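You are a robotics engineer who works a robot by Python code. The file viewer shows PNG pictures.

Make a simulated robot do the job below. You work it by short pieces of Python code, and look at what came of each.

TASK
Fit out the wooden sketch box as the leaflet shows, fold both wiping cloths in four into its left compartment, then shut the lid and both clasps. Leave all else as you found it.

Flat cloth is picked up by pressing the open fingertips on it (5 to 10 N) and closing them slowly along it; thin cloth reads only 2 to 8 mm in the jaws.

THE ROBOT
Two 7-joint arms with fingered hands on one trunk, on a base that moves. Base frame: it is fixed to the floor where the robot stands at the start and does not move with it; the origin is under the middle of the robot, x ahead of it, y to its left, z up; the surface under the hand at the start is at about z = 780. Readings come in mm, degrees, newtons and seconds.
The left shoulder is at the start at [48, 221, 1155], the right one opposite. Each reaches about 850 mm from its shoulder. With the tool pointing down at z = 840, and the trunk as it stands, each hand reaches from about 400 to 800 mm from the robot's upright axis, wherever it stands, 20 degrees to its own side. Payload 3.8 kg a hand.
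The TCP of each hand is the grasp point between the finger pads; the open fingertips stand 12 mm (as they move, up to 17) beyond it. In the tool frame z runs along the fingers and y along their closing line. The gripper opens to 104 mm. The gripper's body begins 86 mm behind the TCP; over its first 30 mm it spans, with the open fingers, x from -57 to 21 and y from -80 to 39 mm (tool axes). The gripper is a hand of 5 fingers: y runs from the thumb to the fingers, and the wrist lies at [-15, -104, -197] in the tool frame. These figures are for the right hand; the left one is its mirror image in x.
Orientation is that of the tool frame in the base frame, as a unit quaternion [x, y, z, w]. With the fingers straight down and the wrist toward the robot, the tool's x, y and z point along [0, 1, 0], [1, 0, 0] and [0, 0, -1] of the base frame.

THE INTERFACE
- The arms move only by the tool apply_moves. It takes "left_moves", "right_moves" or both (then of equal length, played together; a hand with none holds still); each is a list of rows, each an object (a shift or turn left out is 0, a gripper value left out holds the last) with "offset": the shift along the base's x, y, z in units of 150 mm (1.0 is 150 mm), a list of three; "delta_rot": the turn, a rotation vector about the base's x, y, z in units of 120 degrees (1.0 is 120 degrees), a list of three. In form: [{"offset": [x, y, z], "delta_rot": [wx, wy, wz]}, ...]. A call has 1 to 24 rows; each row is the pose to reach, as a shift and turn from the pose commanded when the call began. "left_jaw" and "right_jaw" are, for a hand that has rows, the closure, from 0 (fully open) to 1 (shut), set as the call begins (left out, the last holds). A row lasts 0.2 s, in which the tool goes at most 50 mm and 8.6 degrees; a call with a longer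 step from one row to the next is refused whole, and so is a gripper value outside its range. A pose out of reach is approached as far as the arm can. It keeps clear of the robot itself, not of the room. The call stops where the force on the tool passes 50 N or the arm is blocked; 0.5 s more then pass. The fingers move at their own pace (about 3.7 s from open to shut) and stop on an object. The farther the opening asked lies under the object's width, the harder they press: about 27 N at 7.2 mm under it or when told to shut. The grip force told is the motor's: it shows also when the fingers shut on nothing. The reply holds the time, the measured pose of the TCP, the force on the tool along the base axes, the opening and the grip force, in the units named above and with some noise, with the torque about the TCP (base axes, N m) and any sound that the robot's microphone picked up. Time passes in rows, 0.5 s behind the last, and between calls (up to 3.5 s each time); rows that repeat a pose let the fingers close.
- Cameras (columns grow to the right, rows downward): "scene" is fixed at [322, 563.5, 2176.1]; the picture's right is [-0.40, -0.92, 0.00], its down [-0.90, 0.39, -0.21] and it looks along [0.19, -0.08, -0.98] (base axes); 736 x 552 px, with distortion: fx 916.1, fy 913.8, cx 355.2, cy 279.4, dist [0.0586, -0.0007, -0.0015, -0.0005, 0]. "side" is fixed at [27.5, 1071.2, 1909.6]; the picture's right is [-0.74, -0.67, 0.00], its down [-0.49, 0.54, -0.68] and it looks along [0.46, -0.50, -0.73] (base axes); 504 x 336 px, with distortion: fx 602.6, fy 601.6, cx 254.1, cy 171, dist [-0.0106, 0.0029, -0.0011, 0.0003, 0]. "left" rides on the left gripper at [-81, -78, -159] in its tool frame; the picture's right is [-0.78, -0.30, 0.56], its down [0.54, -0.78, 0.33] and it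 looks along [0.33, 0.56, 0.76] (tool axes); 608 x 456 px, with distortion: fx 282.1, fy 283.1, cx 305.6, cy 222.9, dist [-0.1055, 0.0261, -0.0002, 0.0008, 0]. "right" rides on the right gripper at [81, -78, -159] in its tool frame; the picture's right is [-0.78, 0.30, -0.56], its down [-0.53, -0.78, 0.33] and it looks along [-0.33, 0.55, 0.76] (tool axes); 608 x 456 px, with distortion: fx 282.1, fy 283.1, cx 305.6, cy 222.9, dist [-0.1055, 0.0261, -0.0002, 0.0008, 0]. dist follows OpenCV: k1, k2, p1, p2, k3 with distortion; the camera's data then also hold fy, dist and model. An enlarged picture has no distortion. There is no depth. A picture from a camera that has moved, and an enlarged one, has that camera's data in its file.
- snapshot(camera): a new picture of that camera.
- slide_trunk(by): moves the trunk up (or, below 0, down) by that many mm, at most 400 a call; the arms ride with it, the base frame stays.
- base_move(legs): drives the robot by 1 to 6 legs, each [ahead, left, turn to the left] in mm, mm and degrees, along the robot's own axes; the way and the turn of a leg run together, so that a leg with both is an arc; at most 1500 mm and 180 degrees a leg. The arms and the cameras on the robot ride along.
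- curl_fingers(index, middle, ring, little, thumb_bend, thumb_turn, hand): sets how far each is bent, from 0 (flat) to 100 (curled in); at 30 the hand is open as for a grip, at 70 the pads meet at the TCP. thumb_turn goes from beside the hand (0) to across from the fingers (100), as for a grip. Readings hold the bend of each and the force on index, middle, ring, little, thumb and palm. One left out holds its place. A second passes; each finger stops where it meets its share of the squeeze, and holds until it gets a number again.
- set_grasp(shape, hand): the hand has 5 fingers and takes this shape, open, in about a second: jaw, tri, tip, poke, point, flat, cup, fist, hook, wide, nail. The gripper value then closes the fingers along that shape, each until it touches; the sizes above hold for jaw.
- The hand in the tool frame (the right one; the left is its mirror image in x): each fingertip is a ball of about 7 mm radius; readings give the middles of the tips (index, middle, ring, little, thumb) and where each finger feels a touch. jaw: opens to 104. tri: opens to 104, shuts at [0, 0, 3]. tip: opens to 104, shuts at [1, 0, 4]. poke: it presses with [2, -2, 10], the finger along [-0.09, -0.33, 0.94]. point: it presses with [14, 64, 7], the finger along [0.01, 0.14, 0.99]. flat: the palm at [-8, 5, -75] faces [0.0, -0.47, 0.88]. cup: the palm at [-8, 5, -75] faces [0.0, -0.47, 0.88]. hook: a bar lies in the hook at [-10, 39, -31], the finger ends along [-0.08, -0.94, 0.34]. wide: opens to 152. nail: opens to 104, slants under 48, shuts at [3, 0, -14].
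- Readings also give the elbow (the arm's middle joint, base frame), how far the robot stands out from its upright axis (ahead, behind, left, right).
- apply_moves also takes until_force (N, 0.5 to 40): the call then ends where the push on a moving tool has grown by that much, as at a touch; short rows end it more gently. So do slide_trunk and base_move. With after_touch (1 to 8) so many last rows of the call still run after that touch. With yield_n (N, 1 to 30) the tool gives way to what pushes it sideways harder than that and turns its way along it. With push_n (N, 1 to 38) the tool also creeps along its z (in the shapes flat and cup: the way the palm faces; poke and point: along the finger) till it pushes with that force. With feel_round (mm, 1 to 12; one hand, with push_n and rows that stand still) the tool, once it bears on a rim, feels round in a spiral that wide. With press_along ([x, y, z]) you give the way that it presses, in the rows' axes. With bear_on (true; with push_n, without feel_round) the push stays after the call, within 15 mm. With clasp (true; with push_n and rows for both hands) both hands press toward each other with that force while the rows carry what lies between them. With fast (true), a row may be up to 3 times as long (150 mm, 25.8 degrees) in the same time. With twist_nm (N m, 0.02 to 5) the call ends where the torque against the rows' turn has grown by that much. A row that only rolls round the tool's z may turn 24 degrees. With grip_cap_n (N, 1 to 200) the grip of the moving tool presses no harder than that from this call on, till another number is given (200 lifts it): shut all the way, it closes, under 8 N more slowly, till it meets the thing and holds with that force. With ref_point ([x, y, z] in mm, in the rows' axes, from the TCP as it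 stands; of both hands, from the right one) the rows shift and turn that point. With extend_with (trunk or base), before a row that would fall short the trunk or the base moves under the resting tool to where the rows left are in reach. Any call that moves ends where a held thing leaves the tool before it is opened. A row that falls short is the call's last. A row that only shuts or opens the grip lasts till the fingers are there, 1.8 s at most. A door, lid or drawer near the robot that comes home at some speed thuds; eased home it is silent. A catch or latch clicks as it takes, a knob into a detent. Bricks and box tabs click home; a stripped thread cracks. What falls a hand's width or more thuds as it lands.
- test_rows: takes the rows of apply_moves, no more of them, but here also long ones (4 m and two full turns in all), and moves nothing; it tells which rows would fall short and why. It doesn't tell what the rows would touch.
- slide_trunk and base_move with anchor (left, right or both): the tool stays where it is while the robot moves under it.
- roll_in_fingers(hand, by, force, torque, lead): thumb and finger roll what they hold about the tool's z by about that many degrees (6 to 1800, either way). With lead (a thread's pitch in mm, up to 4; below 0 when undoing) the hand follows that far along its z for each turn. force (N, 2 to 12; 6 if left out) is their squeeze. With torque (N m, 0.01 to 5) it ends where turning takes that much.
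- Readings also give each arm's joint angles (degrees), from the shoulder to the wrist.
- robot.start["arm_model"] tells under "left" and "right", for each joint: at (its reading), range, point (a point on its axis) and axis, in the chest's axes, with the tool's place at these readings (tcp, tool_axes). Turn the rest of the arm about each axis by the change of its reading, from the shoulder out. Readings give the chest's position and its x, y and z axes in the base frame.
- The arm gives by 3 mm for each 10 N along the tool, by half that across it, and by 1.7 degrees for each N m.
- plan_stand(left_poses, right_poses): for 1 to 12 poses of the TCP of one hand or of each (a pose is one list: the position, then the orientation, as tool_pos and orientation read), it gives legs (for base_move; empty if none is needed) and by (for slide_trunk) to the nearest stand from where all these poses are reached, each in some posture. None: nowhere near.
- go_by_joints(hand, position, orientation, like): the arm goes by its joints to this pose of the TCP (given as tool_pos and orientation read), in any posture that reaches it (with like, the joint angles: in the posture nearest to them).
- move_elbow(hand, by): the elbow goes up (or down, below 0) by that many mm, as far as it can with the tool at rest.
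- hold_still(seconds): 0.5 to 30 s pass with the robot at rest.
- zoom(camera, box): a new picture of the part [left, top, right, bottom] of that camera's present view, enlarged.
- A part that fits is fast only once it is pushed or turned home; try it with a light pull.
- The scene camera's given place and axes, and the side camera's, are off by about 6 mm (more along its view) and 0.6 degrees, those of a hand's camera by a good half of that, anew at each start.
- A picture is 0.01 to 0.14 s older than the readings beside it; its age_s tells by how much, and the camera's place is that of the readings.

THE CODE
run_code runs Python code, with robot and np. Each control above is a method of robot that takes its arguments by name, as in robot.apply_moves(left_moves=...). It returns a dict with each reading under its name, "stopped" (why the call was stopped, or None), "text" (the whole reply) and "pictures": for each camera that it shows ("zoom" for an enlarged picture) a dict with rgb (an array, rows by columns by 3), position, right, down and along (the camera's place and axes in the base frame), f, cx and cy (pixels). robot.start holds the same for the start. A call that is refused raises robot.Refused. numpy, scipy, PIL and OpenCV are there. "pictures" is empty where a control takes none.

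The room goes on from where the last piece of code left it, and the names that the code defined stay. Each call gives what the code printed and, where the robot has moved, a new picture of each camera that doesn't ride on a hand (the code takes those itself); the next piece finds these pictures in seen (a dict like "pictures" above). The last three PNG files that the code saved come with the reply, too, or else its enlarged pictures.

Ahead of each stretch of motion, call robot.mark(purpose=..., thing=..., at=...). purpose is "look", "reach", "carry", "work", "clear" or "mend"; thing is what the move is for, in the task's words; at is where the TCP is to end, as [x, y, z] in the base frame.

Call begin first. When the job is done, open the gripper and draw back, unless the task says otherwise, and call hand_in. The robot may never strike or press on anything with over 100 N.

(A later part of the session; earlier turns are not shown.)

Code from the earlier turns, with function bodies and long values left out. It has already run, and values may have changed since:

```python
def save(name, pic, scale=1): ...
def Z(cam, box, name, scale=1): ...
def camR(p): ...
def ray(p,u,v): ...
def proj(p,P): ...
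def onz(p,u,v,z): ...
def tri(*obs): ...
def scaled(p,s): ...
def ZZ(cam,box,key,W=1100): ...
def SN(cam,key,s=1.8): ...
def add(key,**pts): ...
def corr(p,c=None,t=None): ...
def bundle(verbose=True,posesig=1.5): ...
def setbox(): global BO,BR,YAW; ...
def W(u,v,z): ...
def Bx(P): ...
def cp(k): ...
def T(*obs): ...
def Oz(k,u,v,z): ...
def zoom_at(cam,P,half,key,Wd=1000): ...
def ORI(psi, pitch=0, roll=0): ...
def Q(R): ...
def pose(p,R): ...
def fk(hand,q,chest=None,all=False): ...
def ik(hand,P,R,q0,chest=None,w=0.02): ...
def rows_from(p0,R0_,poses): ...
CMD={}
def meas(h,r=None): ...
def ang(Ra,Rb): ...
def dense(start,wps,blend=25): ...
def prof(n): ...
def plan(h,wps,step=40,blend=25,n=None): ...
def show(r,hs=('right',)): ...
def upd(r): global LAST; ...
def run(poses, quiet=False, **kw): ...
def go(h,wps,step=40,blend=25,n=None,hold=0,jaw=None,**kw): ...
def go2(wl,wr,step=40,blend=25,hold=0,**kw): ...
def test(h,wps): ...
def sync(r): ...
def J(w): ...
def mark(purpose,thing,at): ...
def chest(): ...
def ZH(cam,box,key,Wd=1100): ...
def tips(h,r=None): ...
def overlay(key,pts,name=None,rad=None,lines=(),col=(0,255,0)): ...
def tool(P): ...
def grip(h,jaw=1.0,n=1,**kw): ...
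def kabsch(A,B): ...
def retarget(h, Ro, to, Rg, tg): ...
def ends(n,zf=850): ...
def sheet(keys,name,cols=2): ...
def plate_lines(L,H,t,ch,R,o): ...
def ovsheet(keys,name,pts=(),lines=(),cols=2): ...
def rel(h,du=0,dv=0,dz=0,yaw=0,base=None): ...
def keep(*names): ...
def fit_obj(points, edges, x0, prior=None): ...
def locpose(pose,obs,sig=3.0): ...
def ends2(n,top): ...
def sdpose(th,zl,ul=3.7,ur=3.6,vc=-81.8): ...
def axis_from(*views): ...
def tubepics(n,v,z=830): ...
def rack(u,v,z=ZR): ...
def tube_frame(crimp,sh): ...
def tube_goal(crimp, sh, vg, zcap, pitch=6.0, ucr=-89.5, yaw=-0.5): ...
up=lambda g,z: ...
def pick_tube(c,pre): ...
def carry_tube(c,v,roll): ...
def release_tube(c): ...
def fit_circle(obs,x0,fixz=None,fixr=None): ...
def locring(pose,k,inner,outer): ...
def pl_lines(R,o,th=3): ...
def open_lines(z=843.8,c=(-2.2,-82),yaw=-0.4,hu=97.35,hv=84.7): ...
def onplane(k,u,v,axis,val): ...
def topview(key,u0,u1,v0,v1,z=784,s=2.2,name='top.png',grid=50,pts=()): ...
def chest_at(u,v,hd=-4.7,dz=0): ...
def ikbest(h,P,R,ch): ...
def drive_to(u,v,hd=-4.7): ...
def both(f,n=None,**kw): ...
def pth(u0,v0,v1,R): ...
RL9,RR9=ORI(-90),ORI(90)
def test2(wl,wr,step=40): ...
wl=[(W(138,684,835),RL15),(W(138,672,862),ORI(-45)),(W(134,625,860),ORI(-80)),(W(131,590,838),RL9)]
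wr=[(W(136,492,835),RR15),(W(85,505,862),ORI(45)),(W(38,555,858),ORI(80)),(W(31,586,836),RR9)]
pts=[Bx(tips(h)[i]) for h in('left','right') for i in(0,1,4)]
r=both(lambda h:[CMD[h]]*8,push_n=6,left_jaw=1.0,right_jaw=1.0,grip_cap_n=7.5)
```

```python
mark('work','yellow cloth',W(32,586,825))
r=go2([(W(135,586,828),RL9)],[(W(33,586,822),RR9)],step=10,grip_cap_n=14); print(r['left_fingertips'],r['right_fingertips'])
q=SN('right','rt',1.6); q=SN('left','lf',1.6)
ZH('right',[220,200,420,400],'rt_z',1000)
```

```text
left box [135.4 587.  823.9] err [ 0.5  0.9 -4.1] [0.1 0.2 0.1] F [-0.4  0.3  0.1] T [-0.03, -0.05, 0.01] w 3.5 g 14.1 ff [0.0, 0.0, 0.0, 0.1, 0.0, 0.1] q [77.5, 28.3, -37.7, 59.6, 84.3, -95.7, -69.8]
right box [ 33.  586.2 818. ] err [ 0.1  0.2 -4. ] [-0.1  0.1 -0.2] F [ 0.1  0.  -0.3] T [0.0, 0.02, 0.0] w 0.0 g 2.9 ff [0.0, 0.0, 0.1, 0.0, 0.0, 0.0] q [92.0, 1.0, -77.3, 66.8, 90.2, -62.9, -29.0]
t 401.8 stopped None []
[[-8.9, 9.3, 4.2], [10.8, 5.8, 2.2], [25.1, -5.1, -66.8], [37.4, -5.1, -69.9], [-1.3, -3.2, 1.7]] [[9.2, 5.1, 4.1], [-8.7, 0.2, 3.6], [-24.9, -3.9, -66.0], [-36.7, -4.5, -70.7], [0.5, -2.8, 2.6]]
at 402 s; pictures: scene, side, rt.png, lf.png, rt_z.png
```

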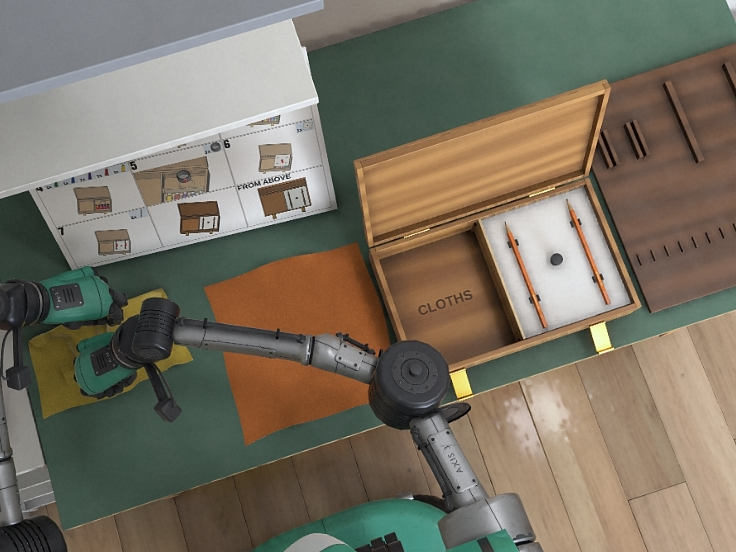

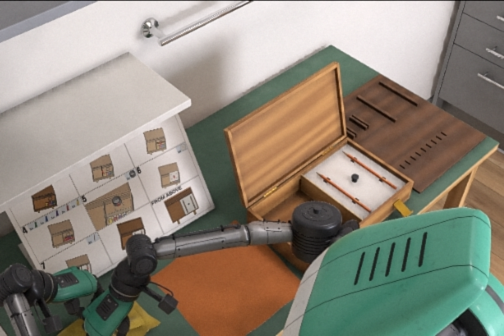

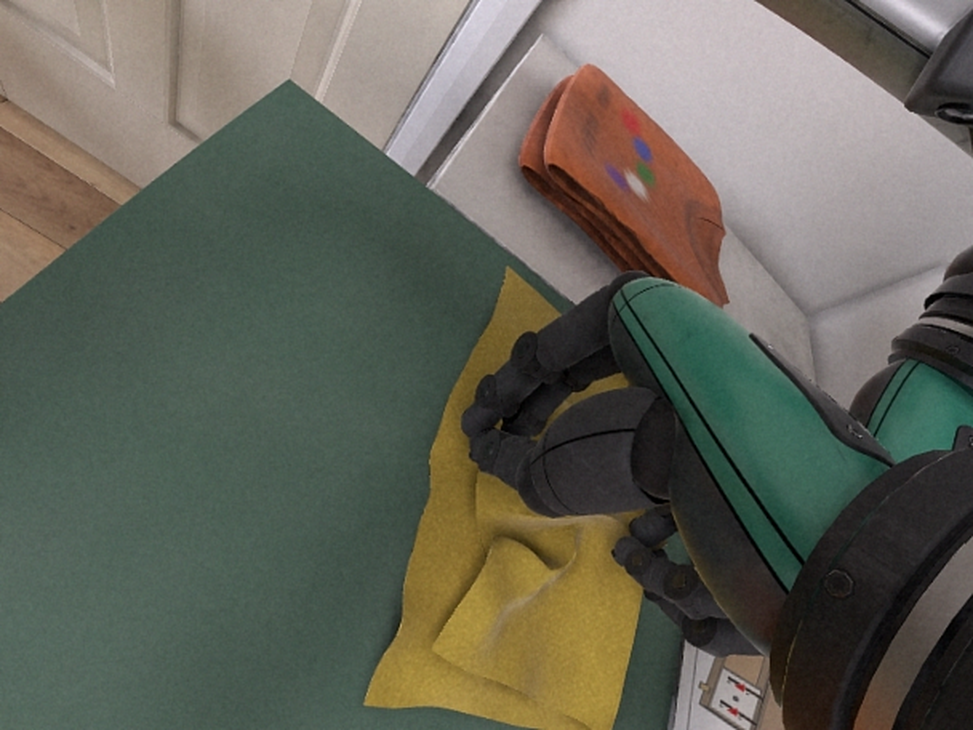

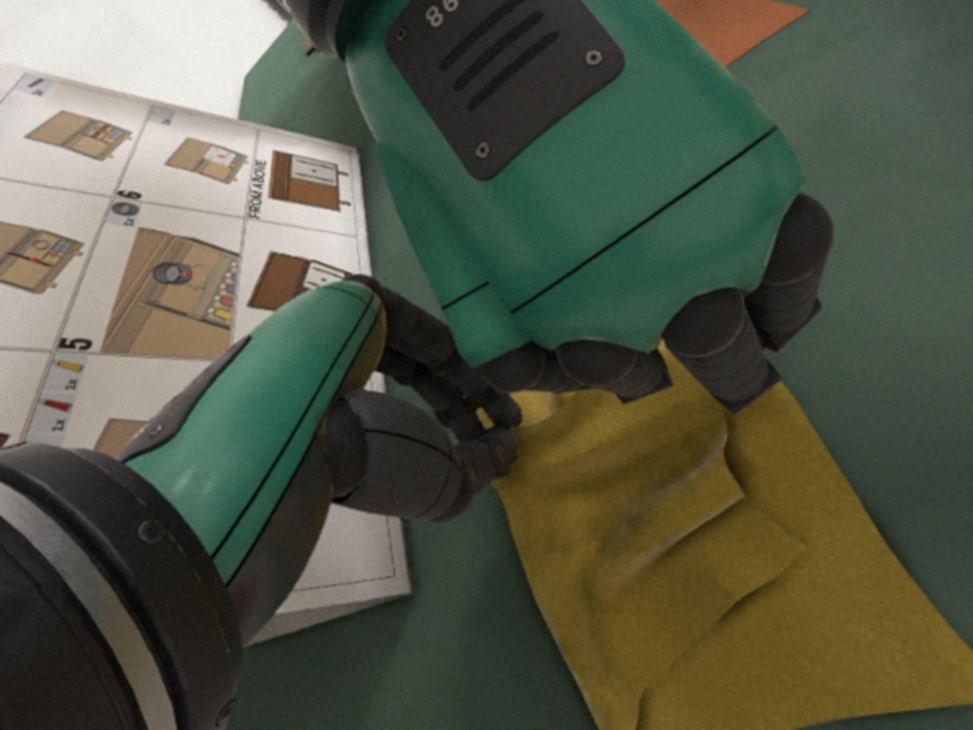

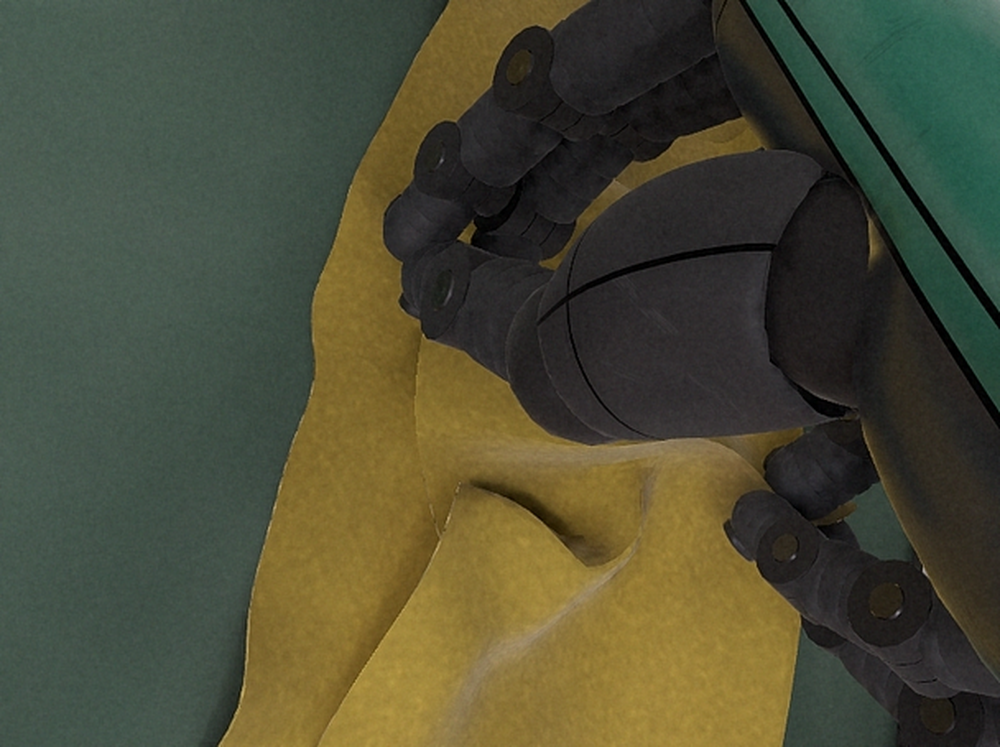

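```python
mark('mend','yellow cloth',W(34,586,793))
r=robot.set_grasp(shape='tip',hand='right'); upd(r)
r=go('right',[(W(34,586,816),RR9)],n=3,jaw=J(40),hold=4)
print(r['right_fingertips'])
q=SN('right','rt',1.6); q=SN('left','lf',1.6)
pts=[Bx(tips('right')[i]) for i in(0,4)]; print(np.round(pts,1))
a=topview('rt',-10,130,470,730,z=782,s=4,name='t1.png',grid=20,pts=pts)
b=topview('lf',-10,130,470,730,z=782,s=4,name='t2.png',grid=20,pts=pts)
keep('t1.png','t2.png','rt.png')
```

```text
right box [ 33.6 586.7 812. ] err [-0.3  0.7 -4. ] [-0.1  0.1 -0.2] F [ 0.   0.3 -0.3] T [-0.03, 0.01, 0.0] w 41.3 g 0.0 ff [0.0, 0.0, 0.1, 0.0, 0.0, 0.0] q [91.4, 0.8, -77.5, 66.3, 89.9, -62.6, -29.5]
t 404.3 stopped None []
[[0.1, 27.0, 4.6], [-9.0, -3.8, -47.7], [-24.7, -7.2, -54.9], [-35.8, -9.2, -61.6], [0.2, -28.6, 2.4]]
[[ 33.6 613.7 807.3]
 [ 33.3 558.1 809.7]]
at 404 s; pictures: scene, side, rt.png, t1.png, t2.png
```

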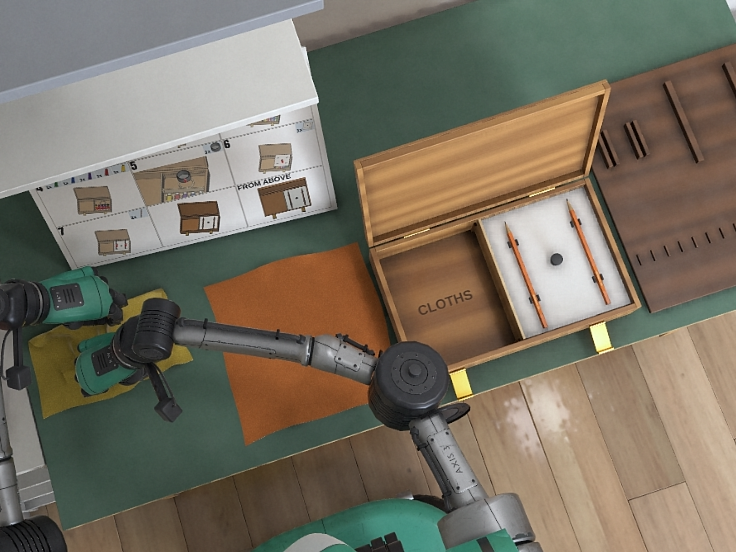

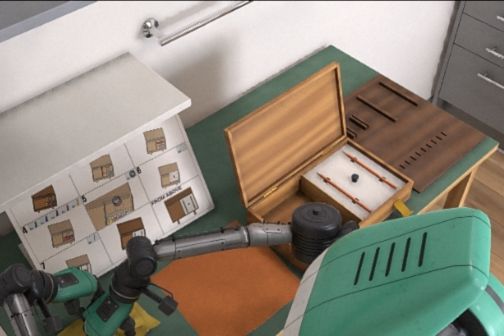

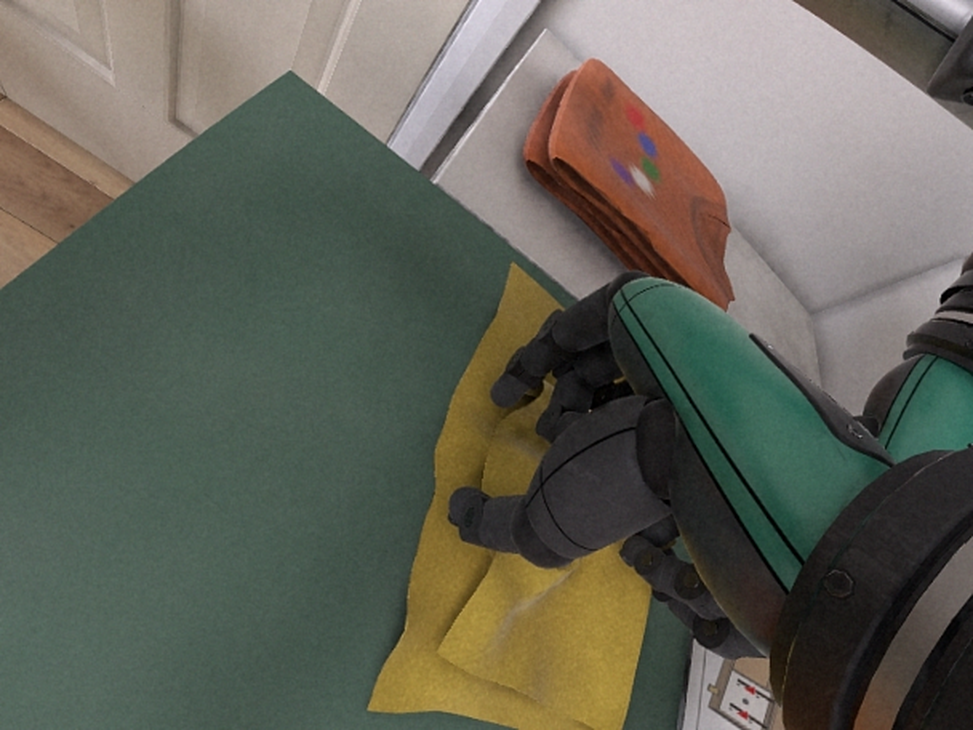

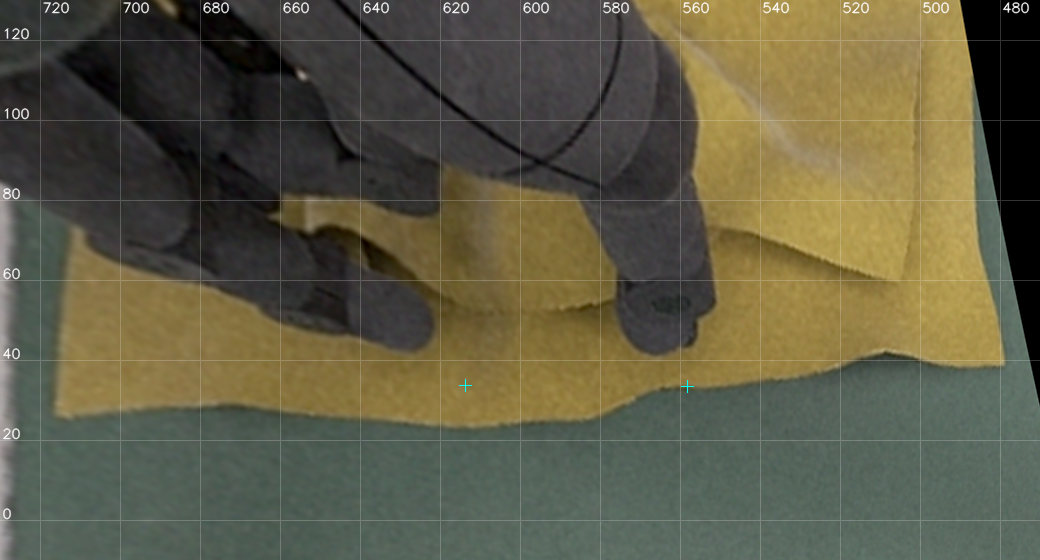

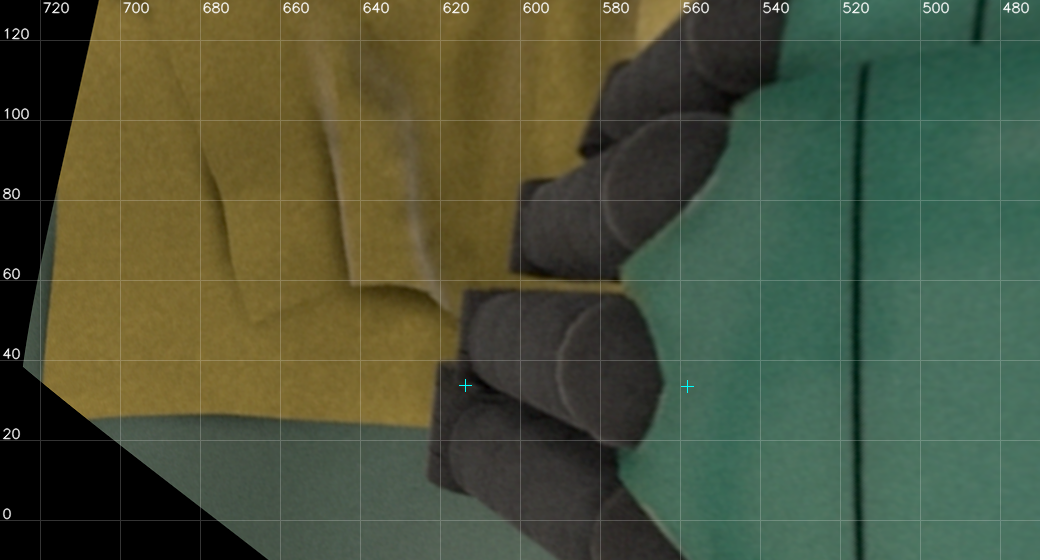

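```python
R98=ORI(97)
r=go('right',[(W(41,583,802),R98)],step=7)
r=run({'right':[CMD['right']]*5},push_n=6)
r=run({'right':[CMD['right']]*8},push_n=6,right_jaw=1.0,grip_cap_n=7.5); print(r['right_fingertips'])
ZH('right',[220,200,420,400],'rt_z',1000)
```

```text
right box [ 40.3 583.5 797.8] err [-0.7  0.5 -4.2] [-0.1  0.1 -0. ] F [ 0.1  0.1 -0.1] T [-0.03, 0.02, 0.0] w 40.6 g 0.0 ff [0.1, 0.1, 0.1, 0.0, 0.0, 0.1] q [89.9, -2.0, -75.8, 59.1, 93.4, -65.8, -42.3]
t 406.2 stopped None []
right box [ 40.7 583.7 792.2] err [0. 0. 0.] [0. 0. 0.] F [ 0.2 -0.8  7. ] T [-0.07, 0.02, -0.02] w 41.0 g 0.1 ff [0.0, 0.1, 0.1, 0.0, 0.1, 0.0] q [89.3, -2.2, -75.9, 58.5, 93.1, -65.4, -42.8]
t 407.7 stopped None []
right box [ 40.1 582.6 792.8] err [0. 0. 0.] [0. 0. 0.] F [-1.1 -1.8  6.2] T [-0.13, 0.02, -0.02] w 0.0 g 6.8 ff [0.0, 0.1, 0.0, 0.1, 0.0, 0.0] q [89.3, -2.1, -75.9, 58.8, 93.0, -65.6, -42.6]
t 411.4 stopped None []
[[2.0, -1.5, 3.0], [-7.5, -2.2, -58.9], [-24.8, -5.4, -65.0], [-37.5, -5.4, -70.3], [-0.4, -9.8, 4.6]]
at 411 s; pictures: scene, side, rt_z.png
```

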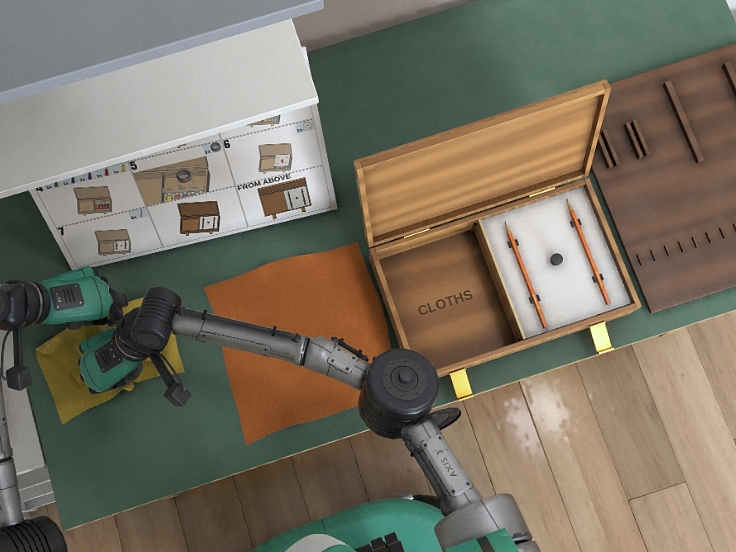

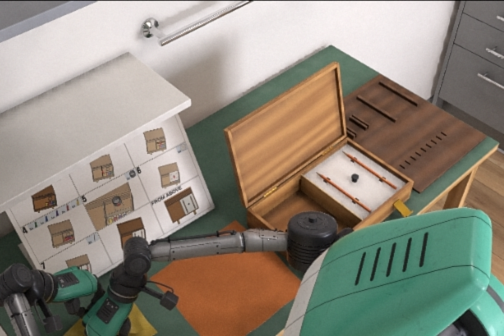

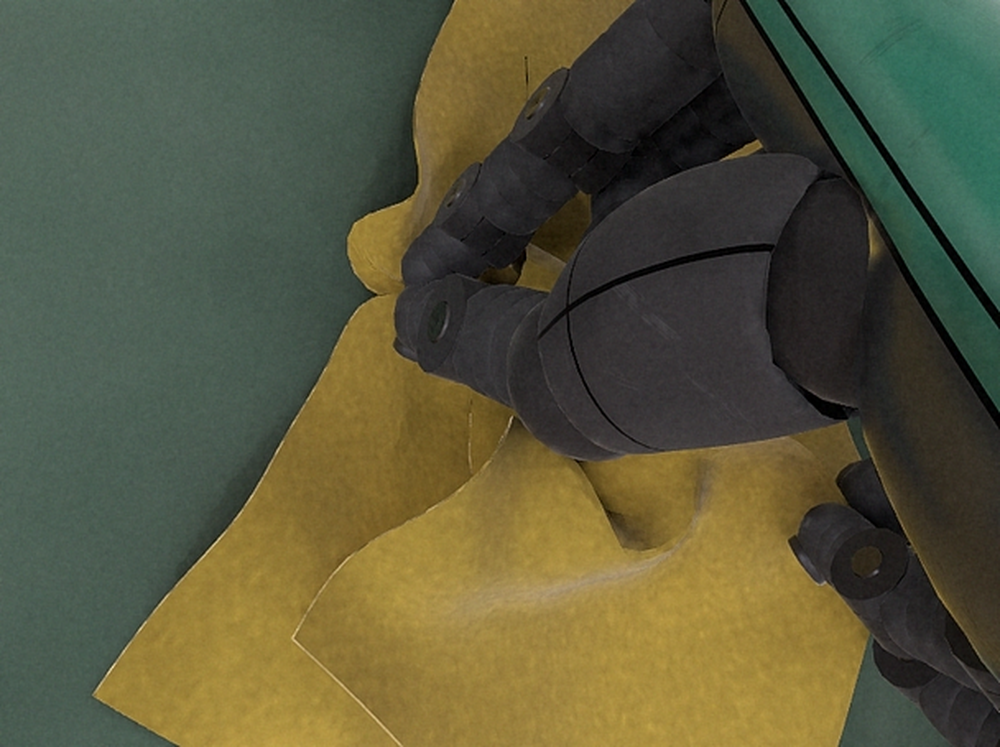

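```python
r=go('right',[(W(39,584,820),ORI(94))],step=8,grip_cap_n=11); print(r['right_fingertips'])
ZH('right',[220,200,420,400],'rt_z',1000)
q=SN('right','rt',1.6); q=SN('left','lf',1.6)
```

```text
right box [ 40.  584.8 817.4] err [ 1.   0.8 -2.6] [ 0.1 -0.2  0.1] F [-0.1  0.  -0.3] T [0.02, 0.01, -0.01] w 0.0 g 11.4 ff [0.0, 0.1, 0.0, 0.0, 0.0, 0.1] q [91.1, -0.9, -75.0, 62.2, 91.7, -65.7, -36.8]
t 412.8 stopped None []
[[2.0, -1.5, 3.0], [-7.5, -2.2, -58.9], [-24.3, -4.7, -65.8], [-37.5, -5.4, -70.3], [-2.2, -9.6, 2.9]]
at 414 s; pictures: scene, side, rt_z.png, rt.png, lf.png
```

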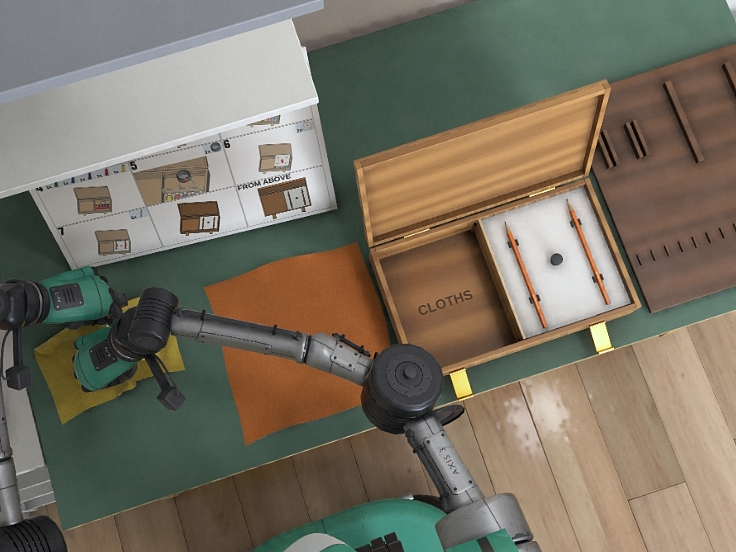

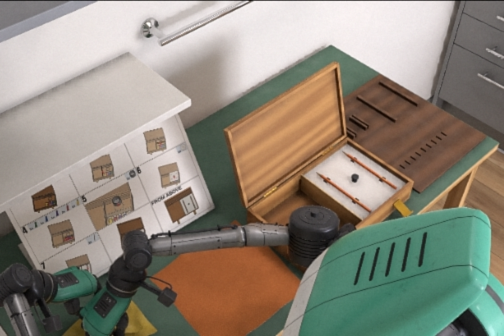

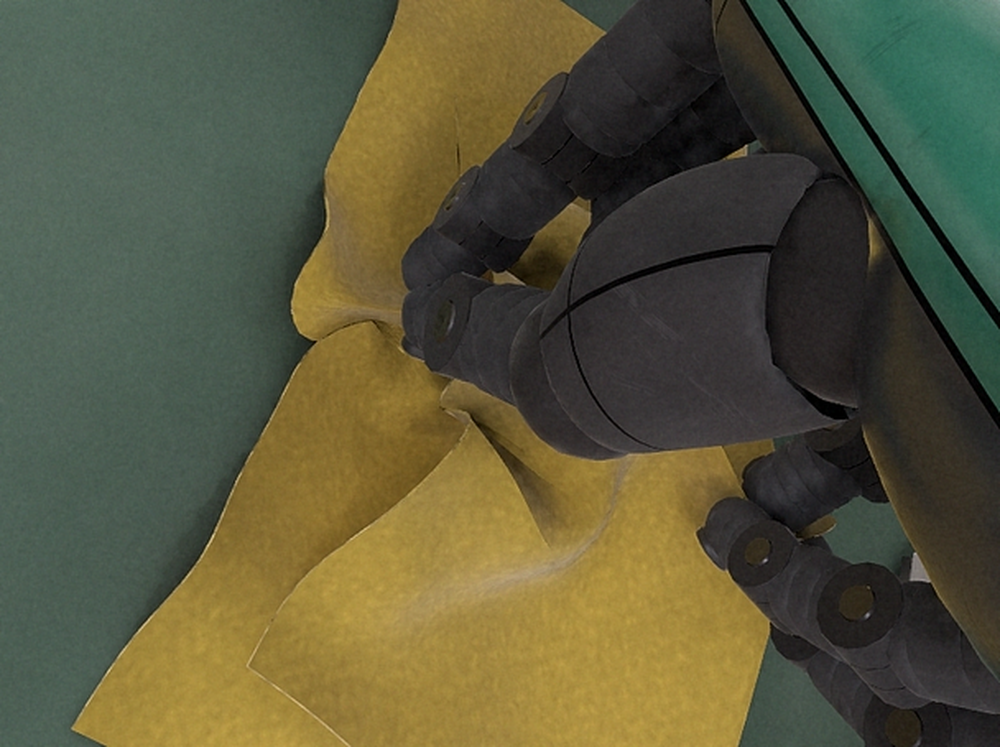

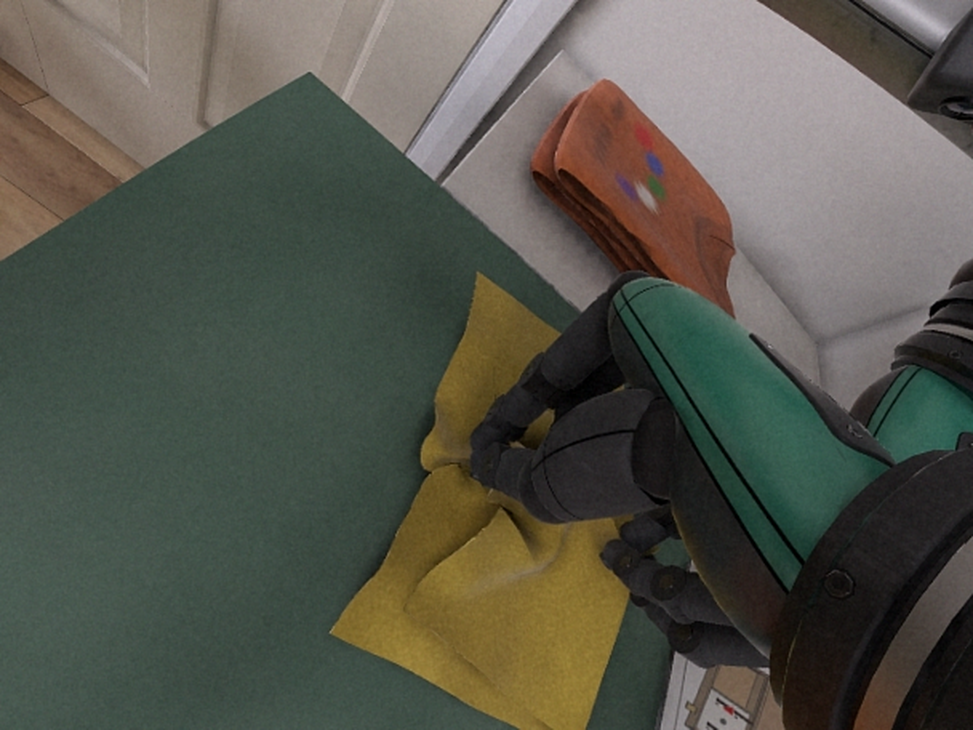

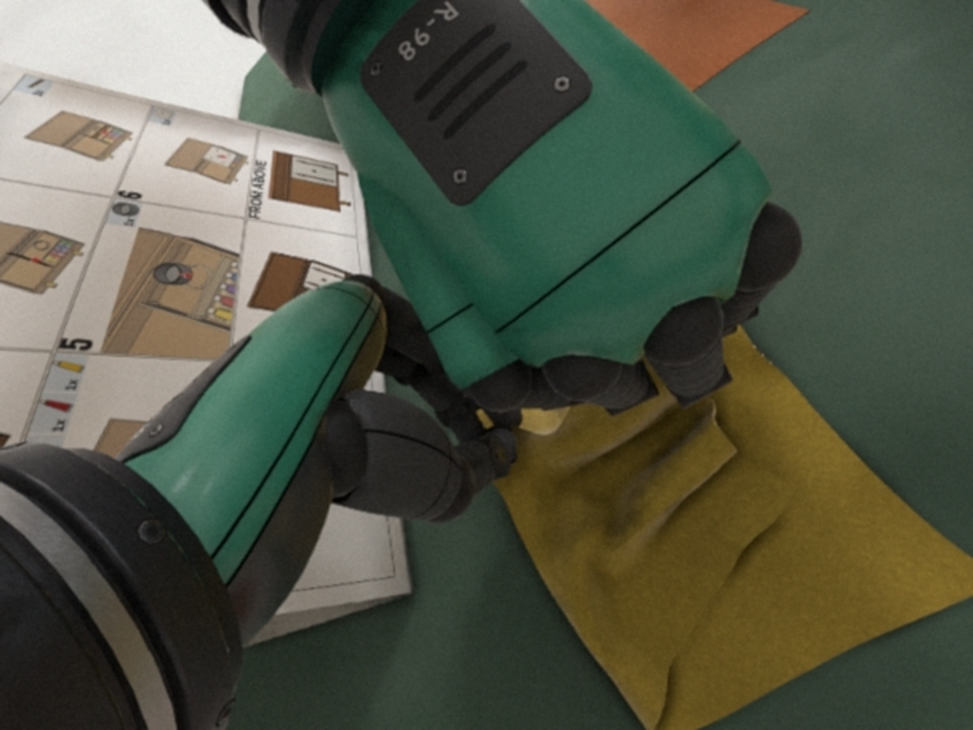

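```python
zoom_at('scene',W(25,585,790),40,'sc_z',1100)
ZH('right',[240,255,340,335],'rt_z',1100)
a=topview('rt',-10,130,470,730,z=782,s=4,name='t1.png',grid=20)
```

```text
at 417 s; pictures: sc_z.png, rt_z.png, t1.png
```

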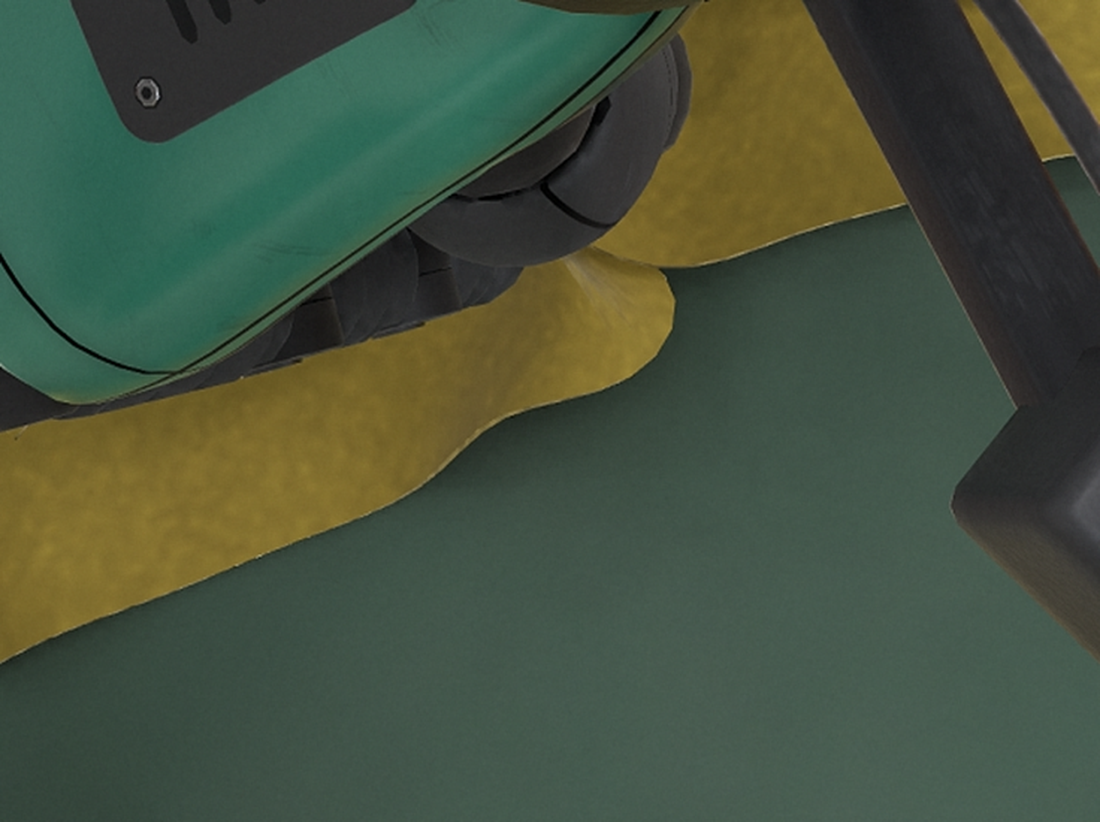

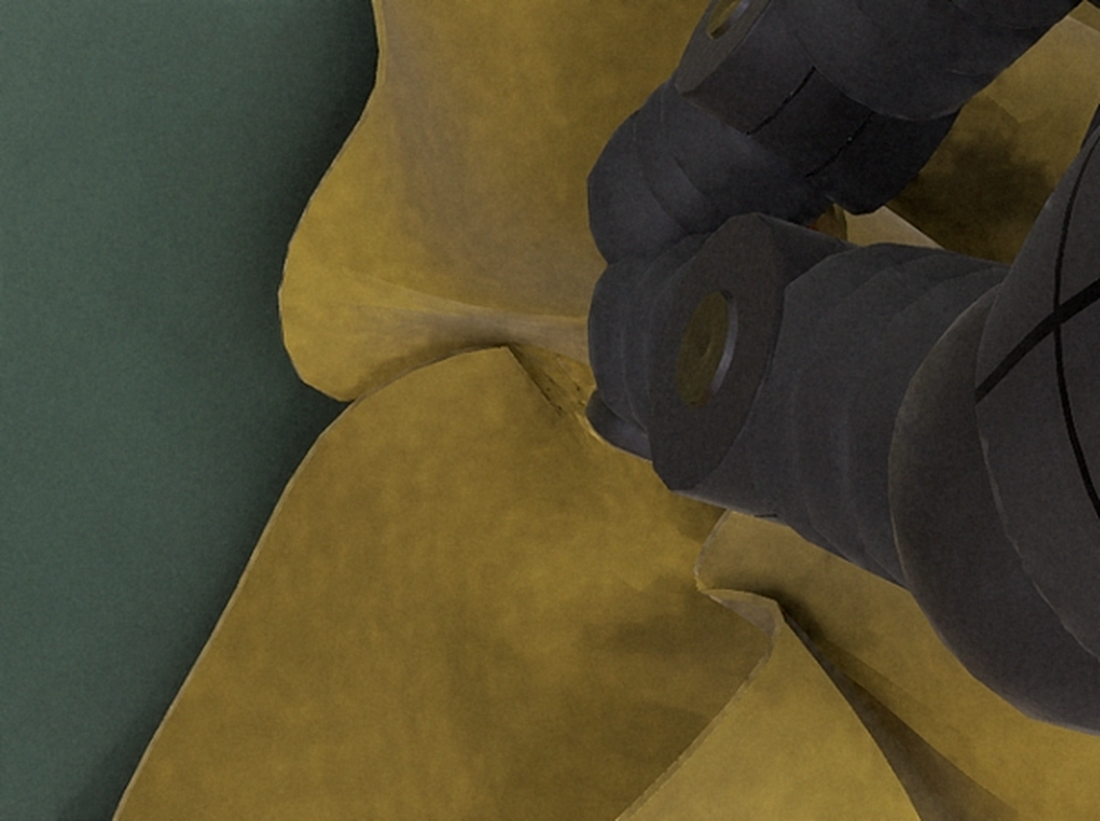

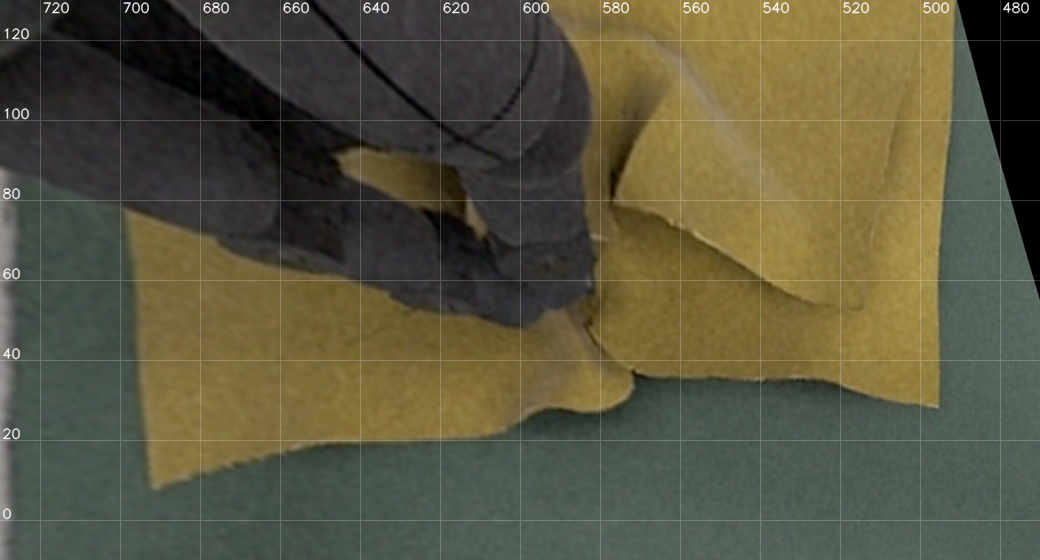

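```python
r=go('right',[(W(41,576,822),ORI(94))],n=3,jaw=J(26),hold=2); print(r['right_fingertips'])
ZH('right',[230,225,370,345],'rt_z2',1100)
zoom_at('scene',W(25,585,790),40,'sc_z',1100)
pts=[Bx(tips('right')[i]) for i in(0,4)]; print(np.round(pts,1))
a=topview('rt_z2',10,90,540,630,z=782,s=10,name='t1.png',grid=10,pts=pts)
```

```text
right box [ 42.  577.2 819.5] err [ 1.1  1.1 -2.5] [ 0.1 -0.1  0.1] F [ 0.   0.1 -0.3] T [-0.01, 0.02, -0.02] w 23.0 g 0.1 ff [0.0, 0.0, 0.0, 0.1, 0.0, 0.0] q [91.1, 0.4, -74.6, 63.3, 91.9, -66.2, -37.0]
t 420.0 stopped None []
[[-0.5, 19.0, 5.0], [-8.3, -4.2, -47.0], [-25.5, -7.2, -55.4], [-36.2, -8.6, -61.3], [-1.2, -20.8, 2.4]]
[[ 41.2 596.2 814.5]
 [ 44.7 556.5 817.1]]
at 420 s; pictures: scene, side, rt_z2.png, sc_z.png, t1.png
```

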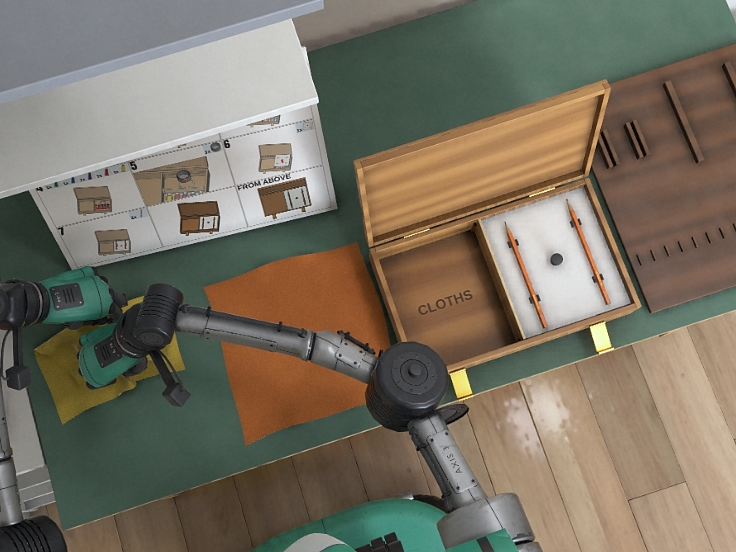

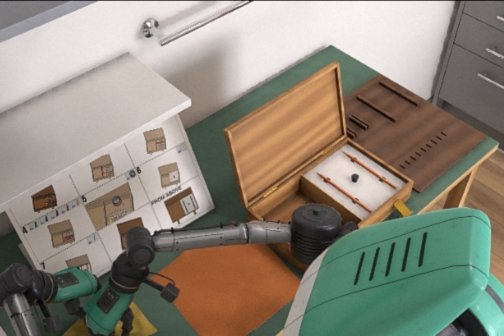

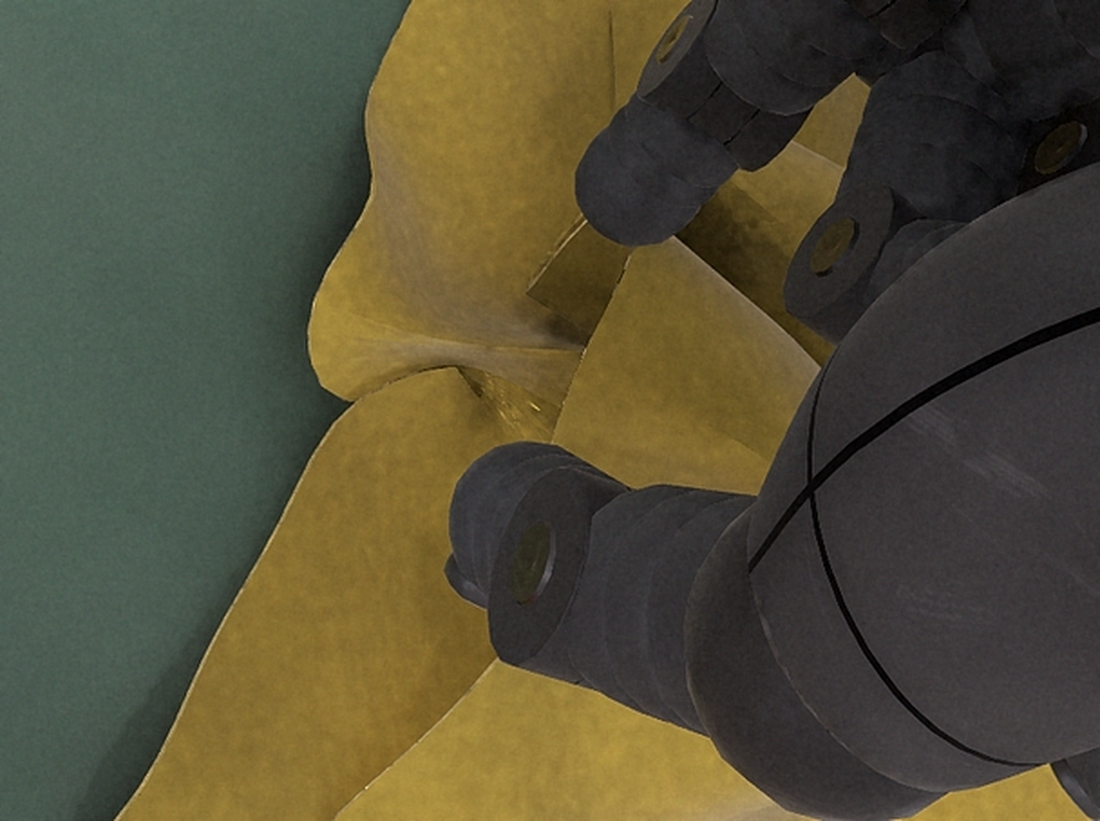

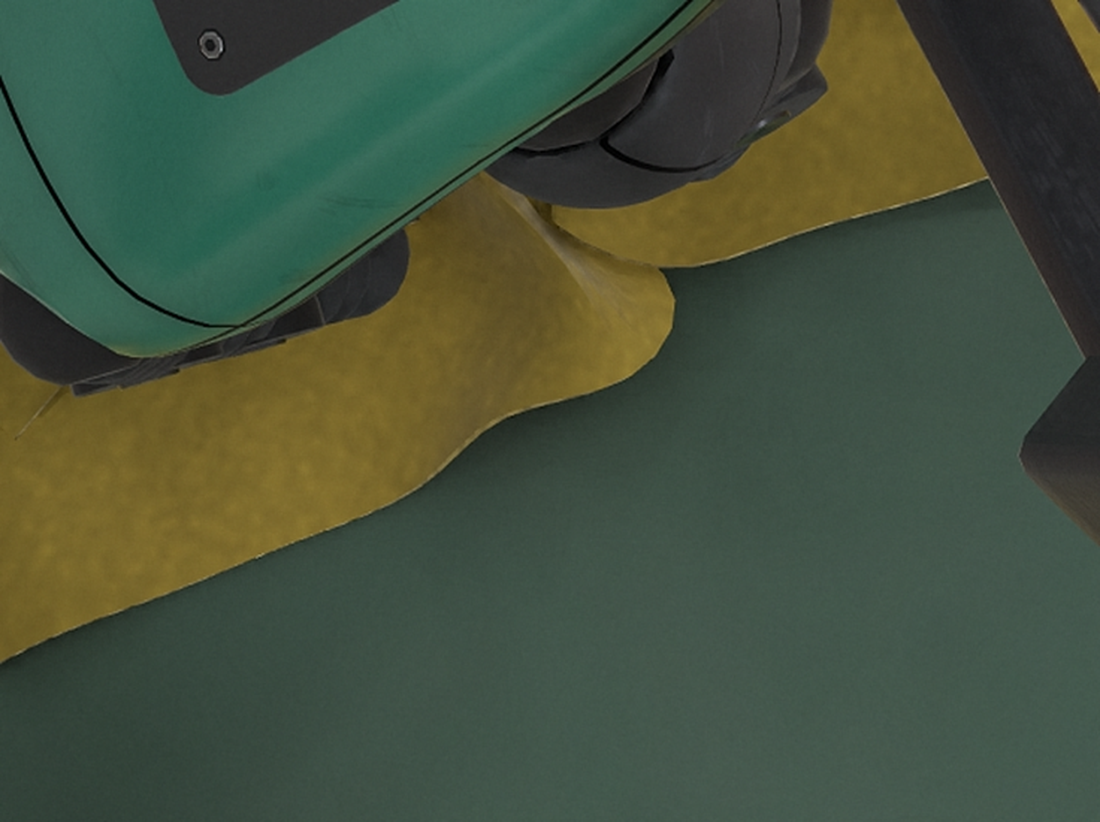

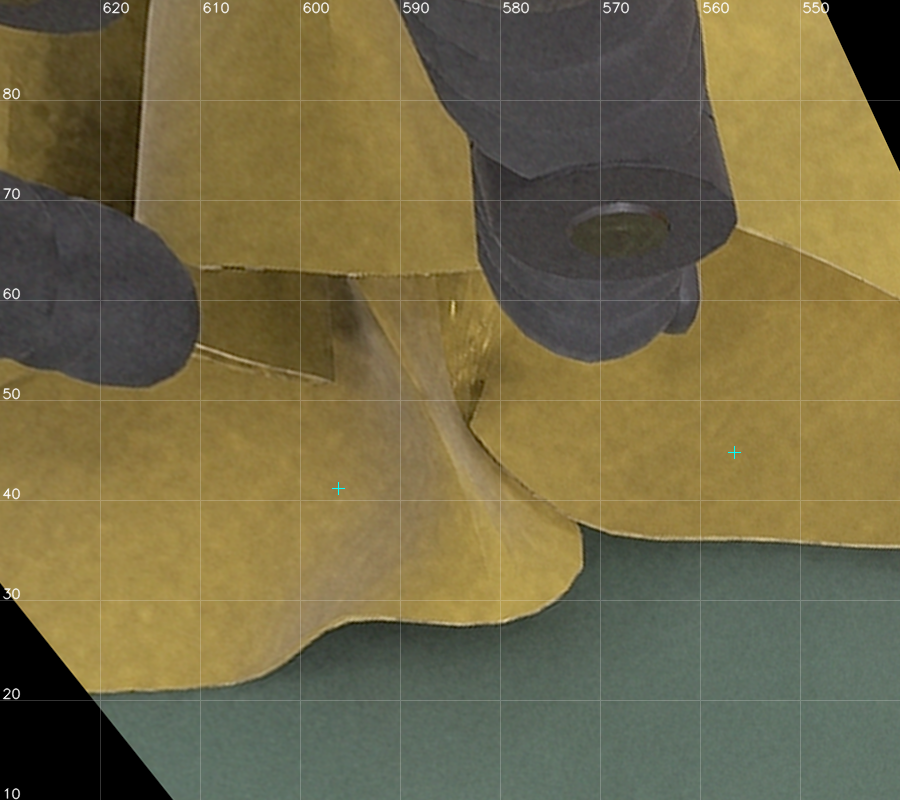

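```python
print('corner L',T(('rt',477,272),('sc',0,0)) if False else '')
print('sharp',T(('rt_z2',457,367),('sc_z',551,222)))
print('notch',T(('rt_z2',355,402),('sc_z',660,267)))
print('lobe',T(('rt_z2',320,388),('sc_z',675,300)))
print('bump',T(('rt_z2',371,195),('sc_z',505,418)))
print('D?',T(('rt_z2',610,12),('sc_z',15,437)))
for k in('rt_z2','sc_z'): print(Bx(cp(k)['position']))
b=topview('sc_z',10,90,540,630,z=782,s=10,name='t2.png',grid=10)
```

```text
corner L 
sharp (array([ 46.3, 581.1, 786. ]), [0.3, 0.3])
notch (array([ 38. , 571.8, 782.8]), [0.5, 0.5])
lobe (array([ 34.2, 571.6, 780.7]), [0.5, 0.5])
bump (array([ 26.2, 591.1, 789.4]), [0.6, 0.6])
D? (array([ 46.9, 645.2, 775.4]), [2.4, 2.4])
[-35.  491.7 977.4]
[-208.8  293.8 2172.8]
at 420 s; pictures: t2.png
```

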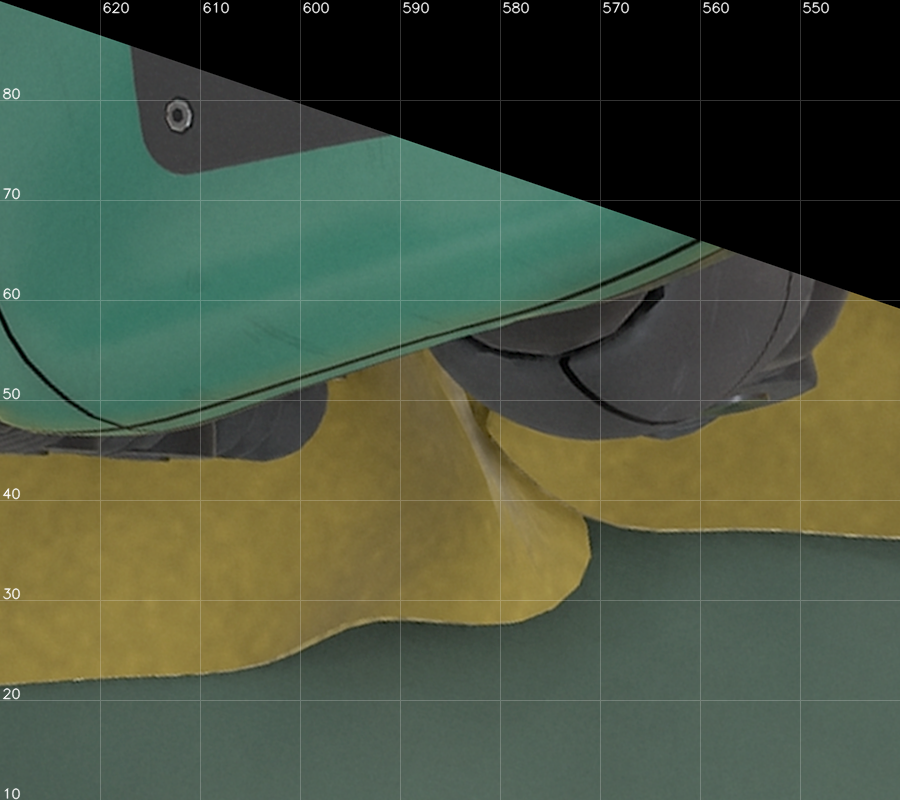

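```python
r=go('left',[(W(142,586,866),RL9)],step=12)
ZH('right',[200,190,400,400],'rt_z2',1000)
zoom_at('scene',W(55,585,790),70,'sc_z',1100)
q=SN('left','lf',1.6)
```

```text
left box [142.5 587.4 862. ] err [ 0.6  1.4 -4. ] [0.  0.2 0.1] F [0.2 0.3 0.1] T [-0.03, 0.02, -0.01] w 3.5 g 13.4 ff [0.1, 0.0, 0.1, 0.0, 0.1, 0.0] q [82.4, 26.8, -37.2, 56.5, 84.3, -98.9, -68.8]
t 421.5 stopped None []
at 422 s; pictures: scene, side, rt_z2.png, sc_z.png, lf.png
```

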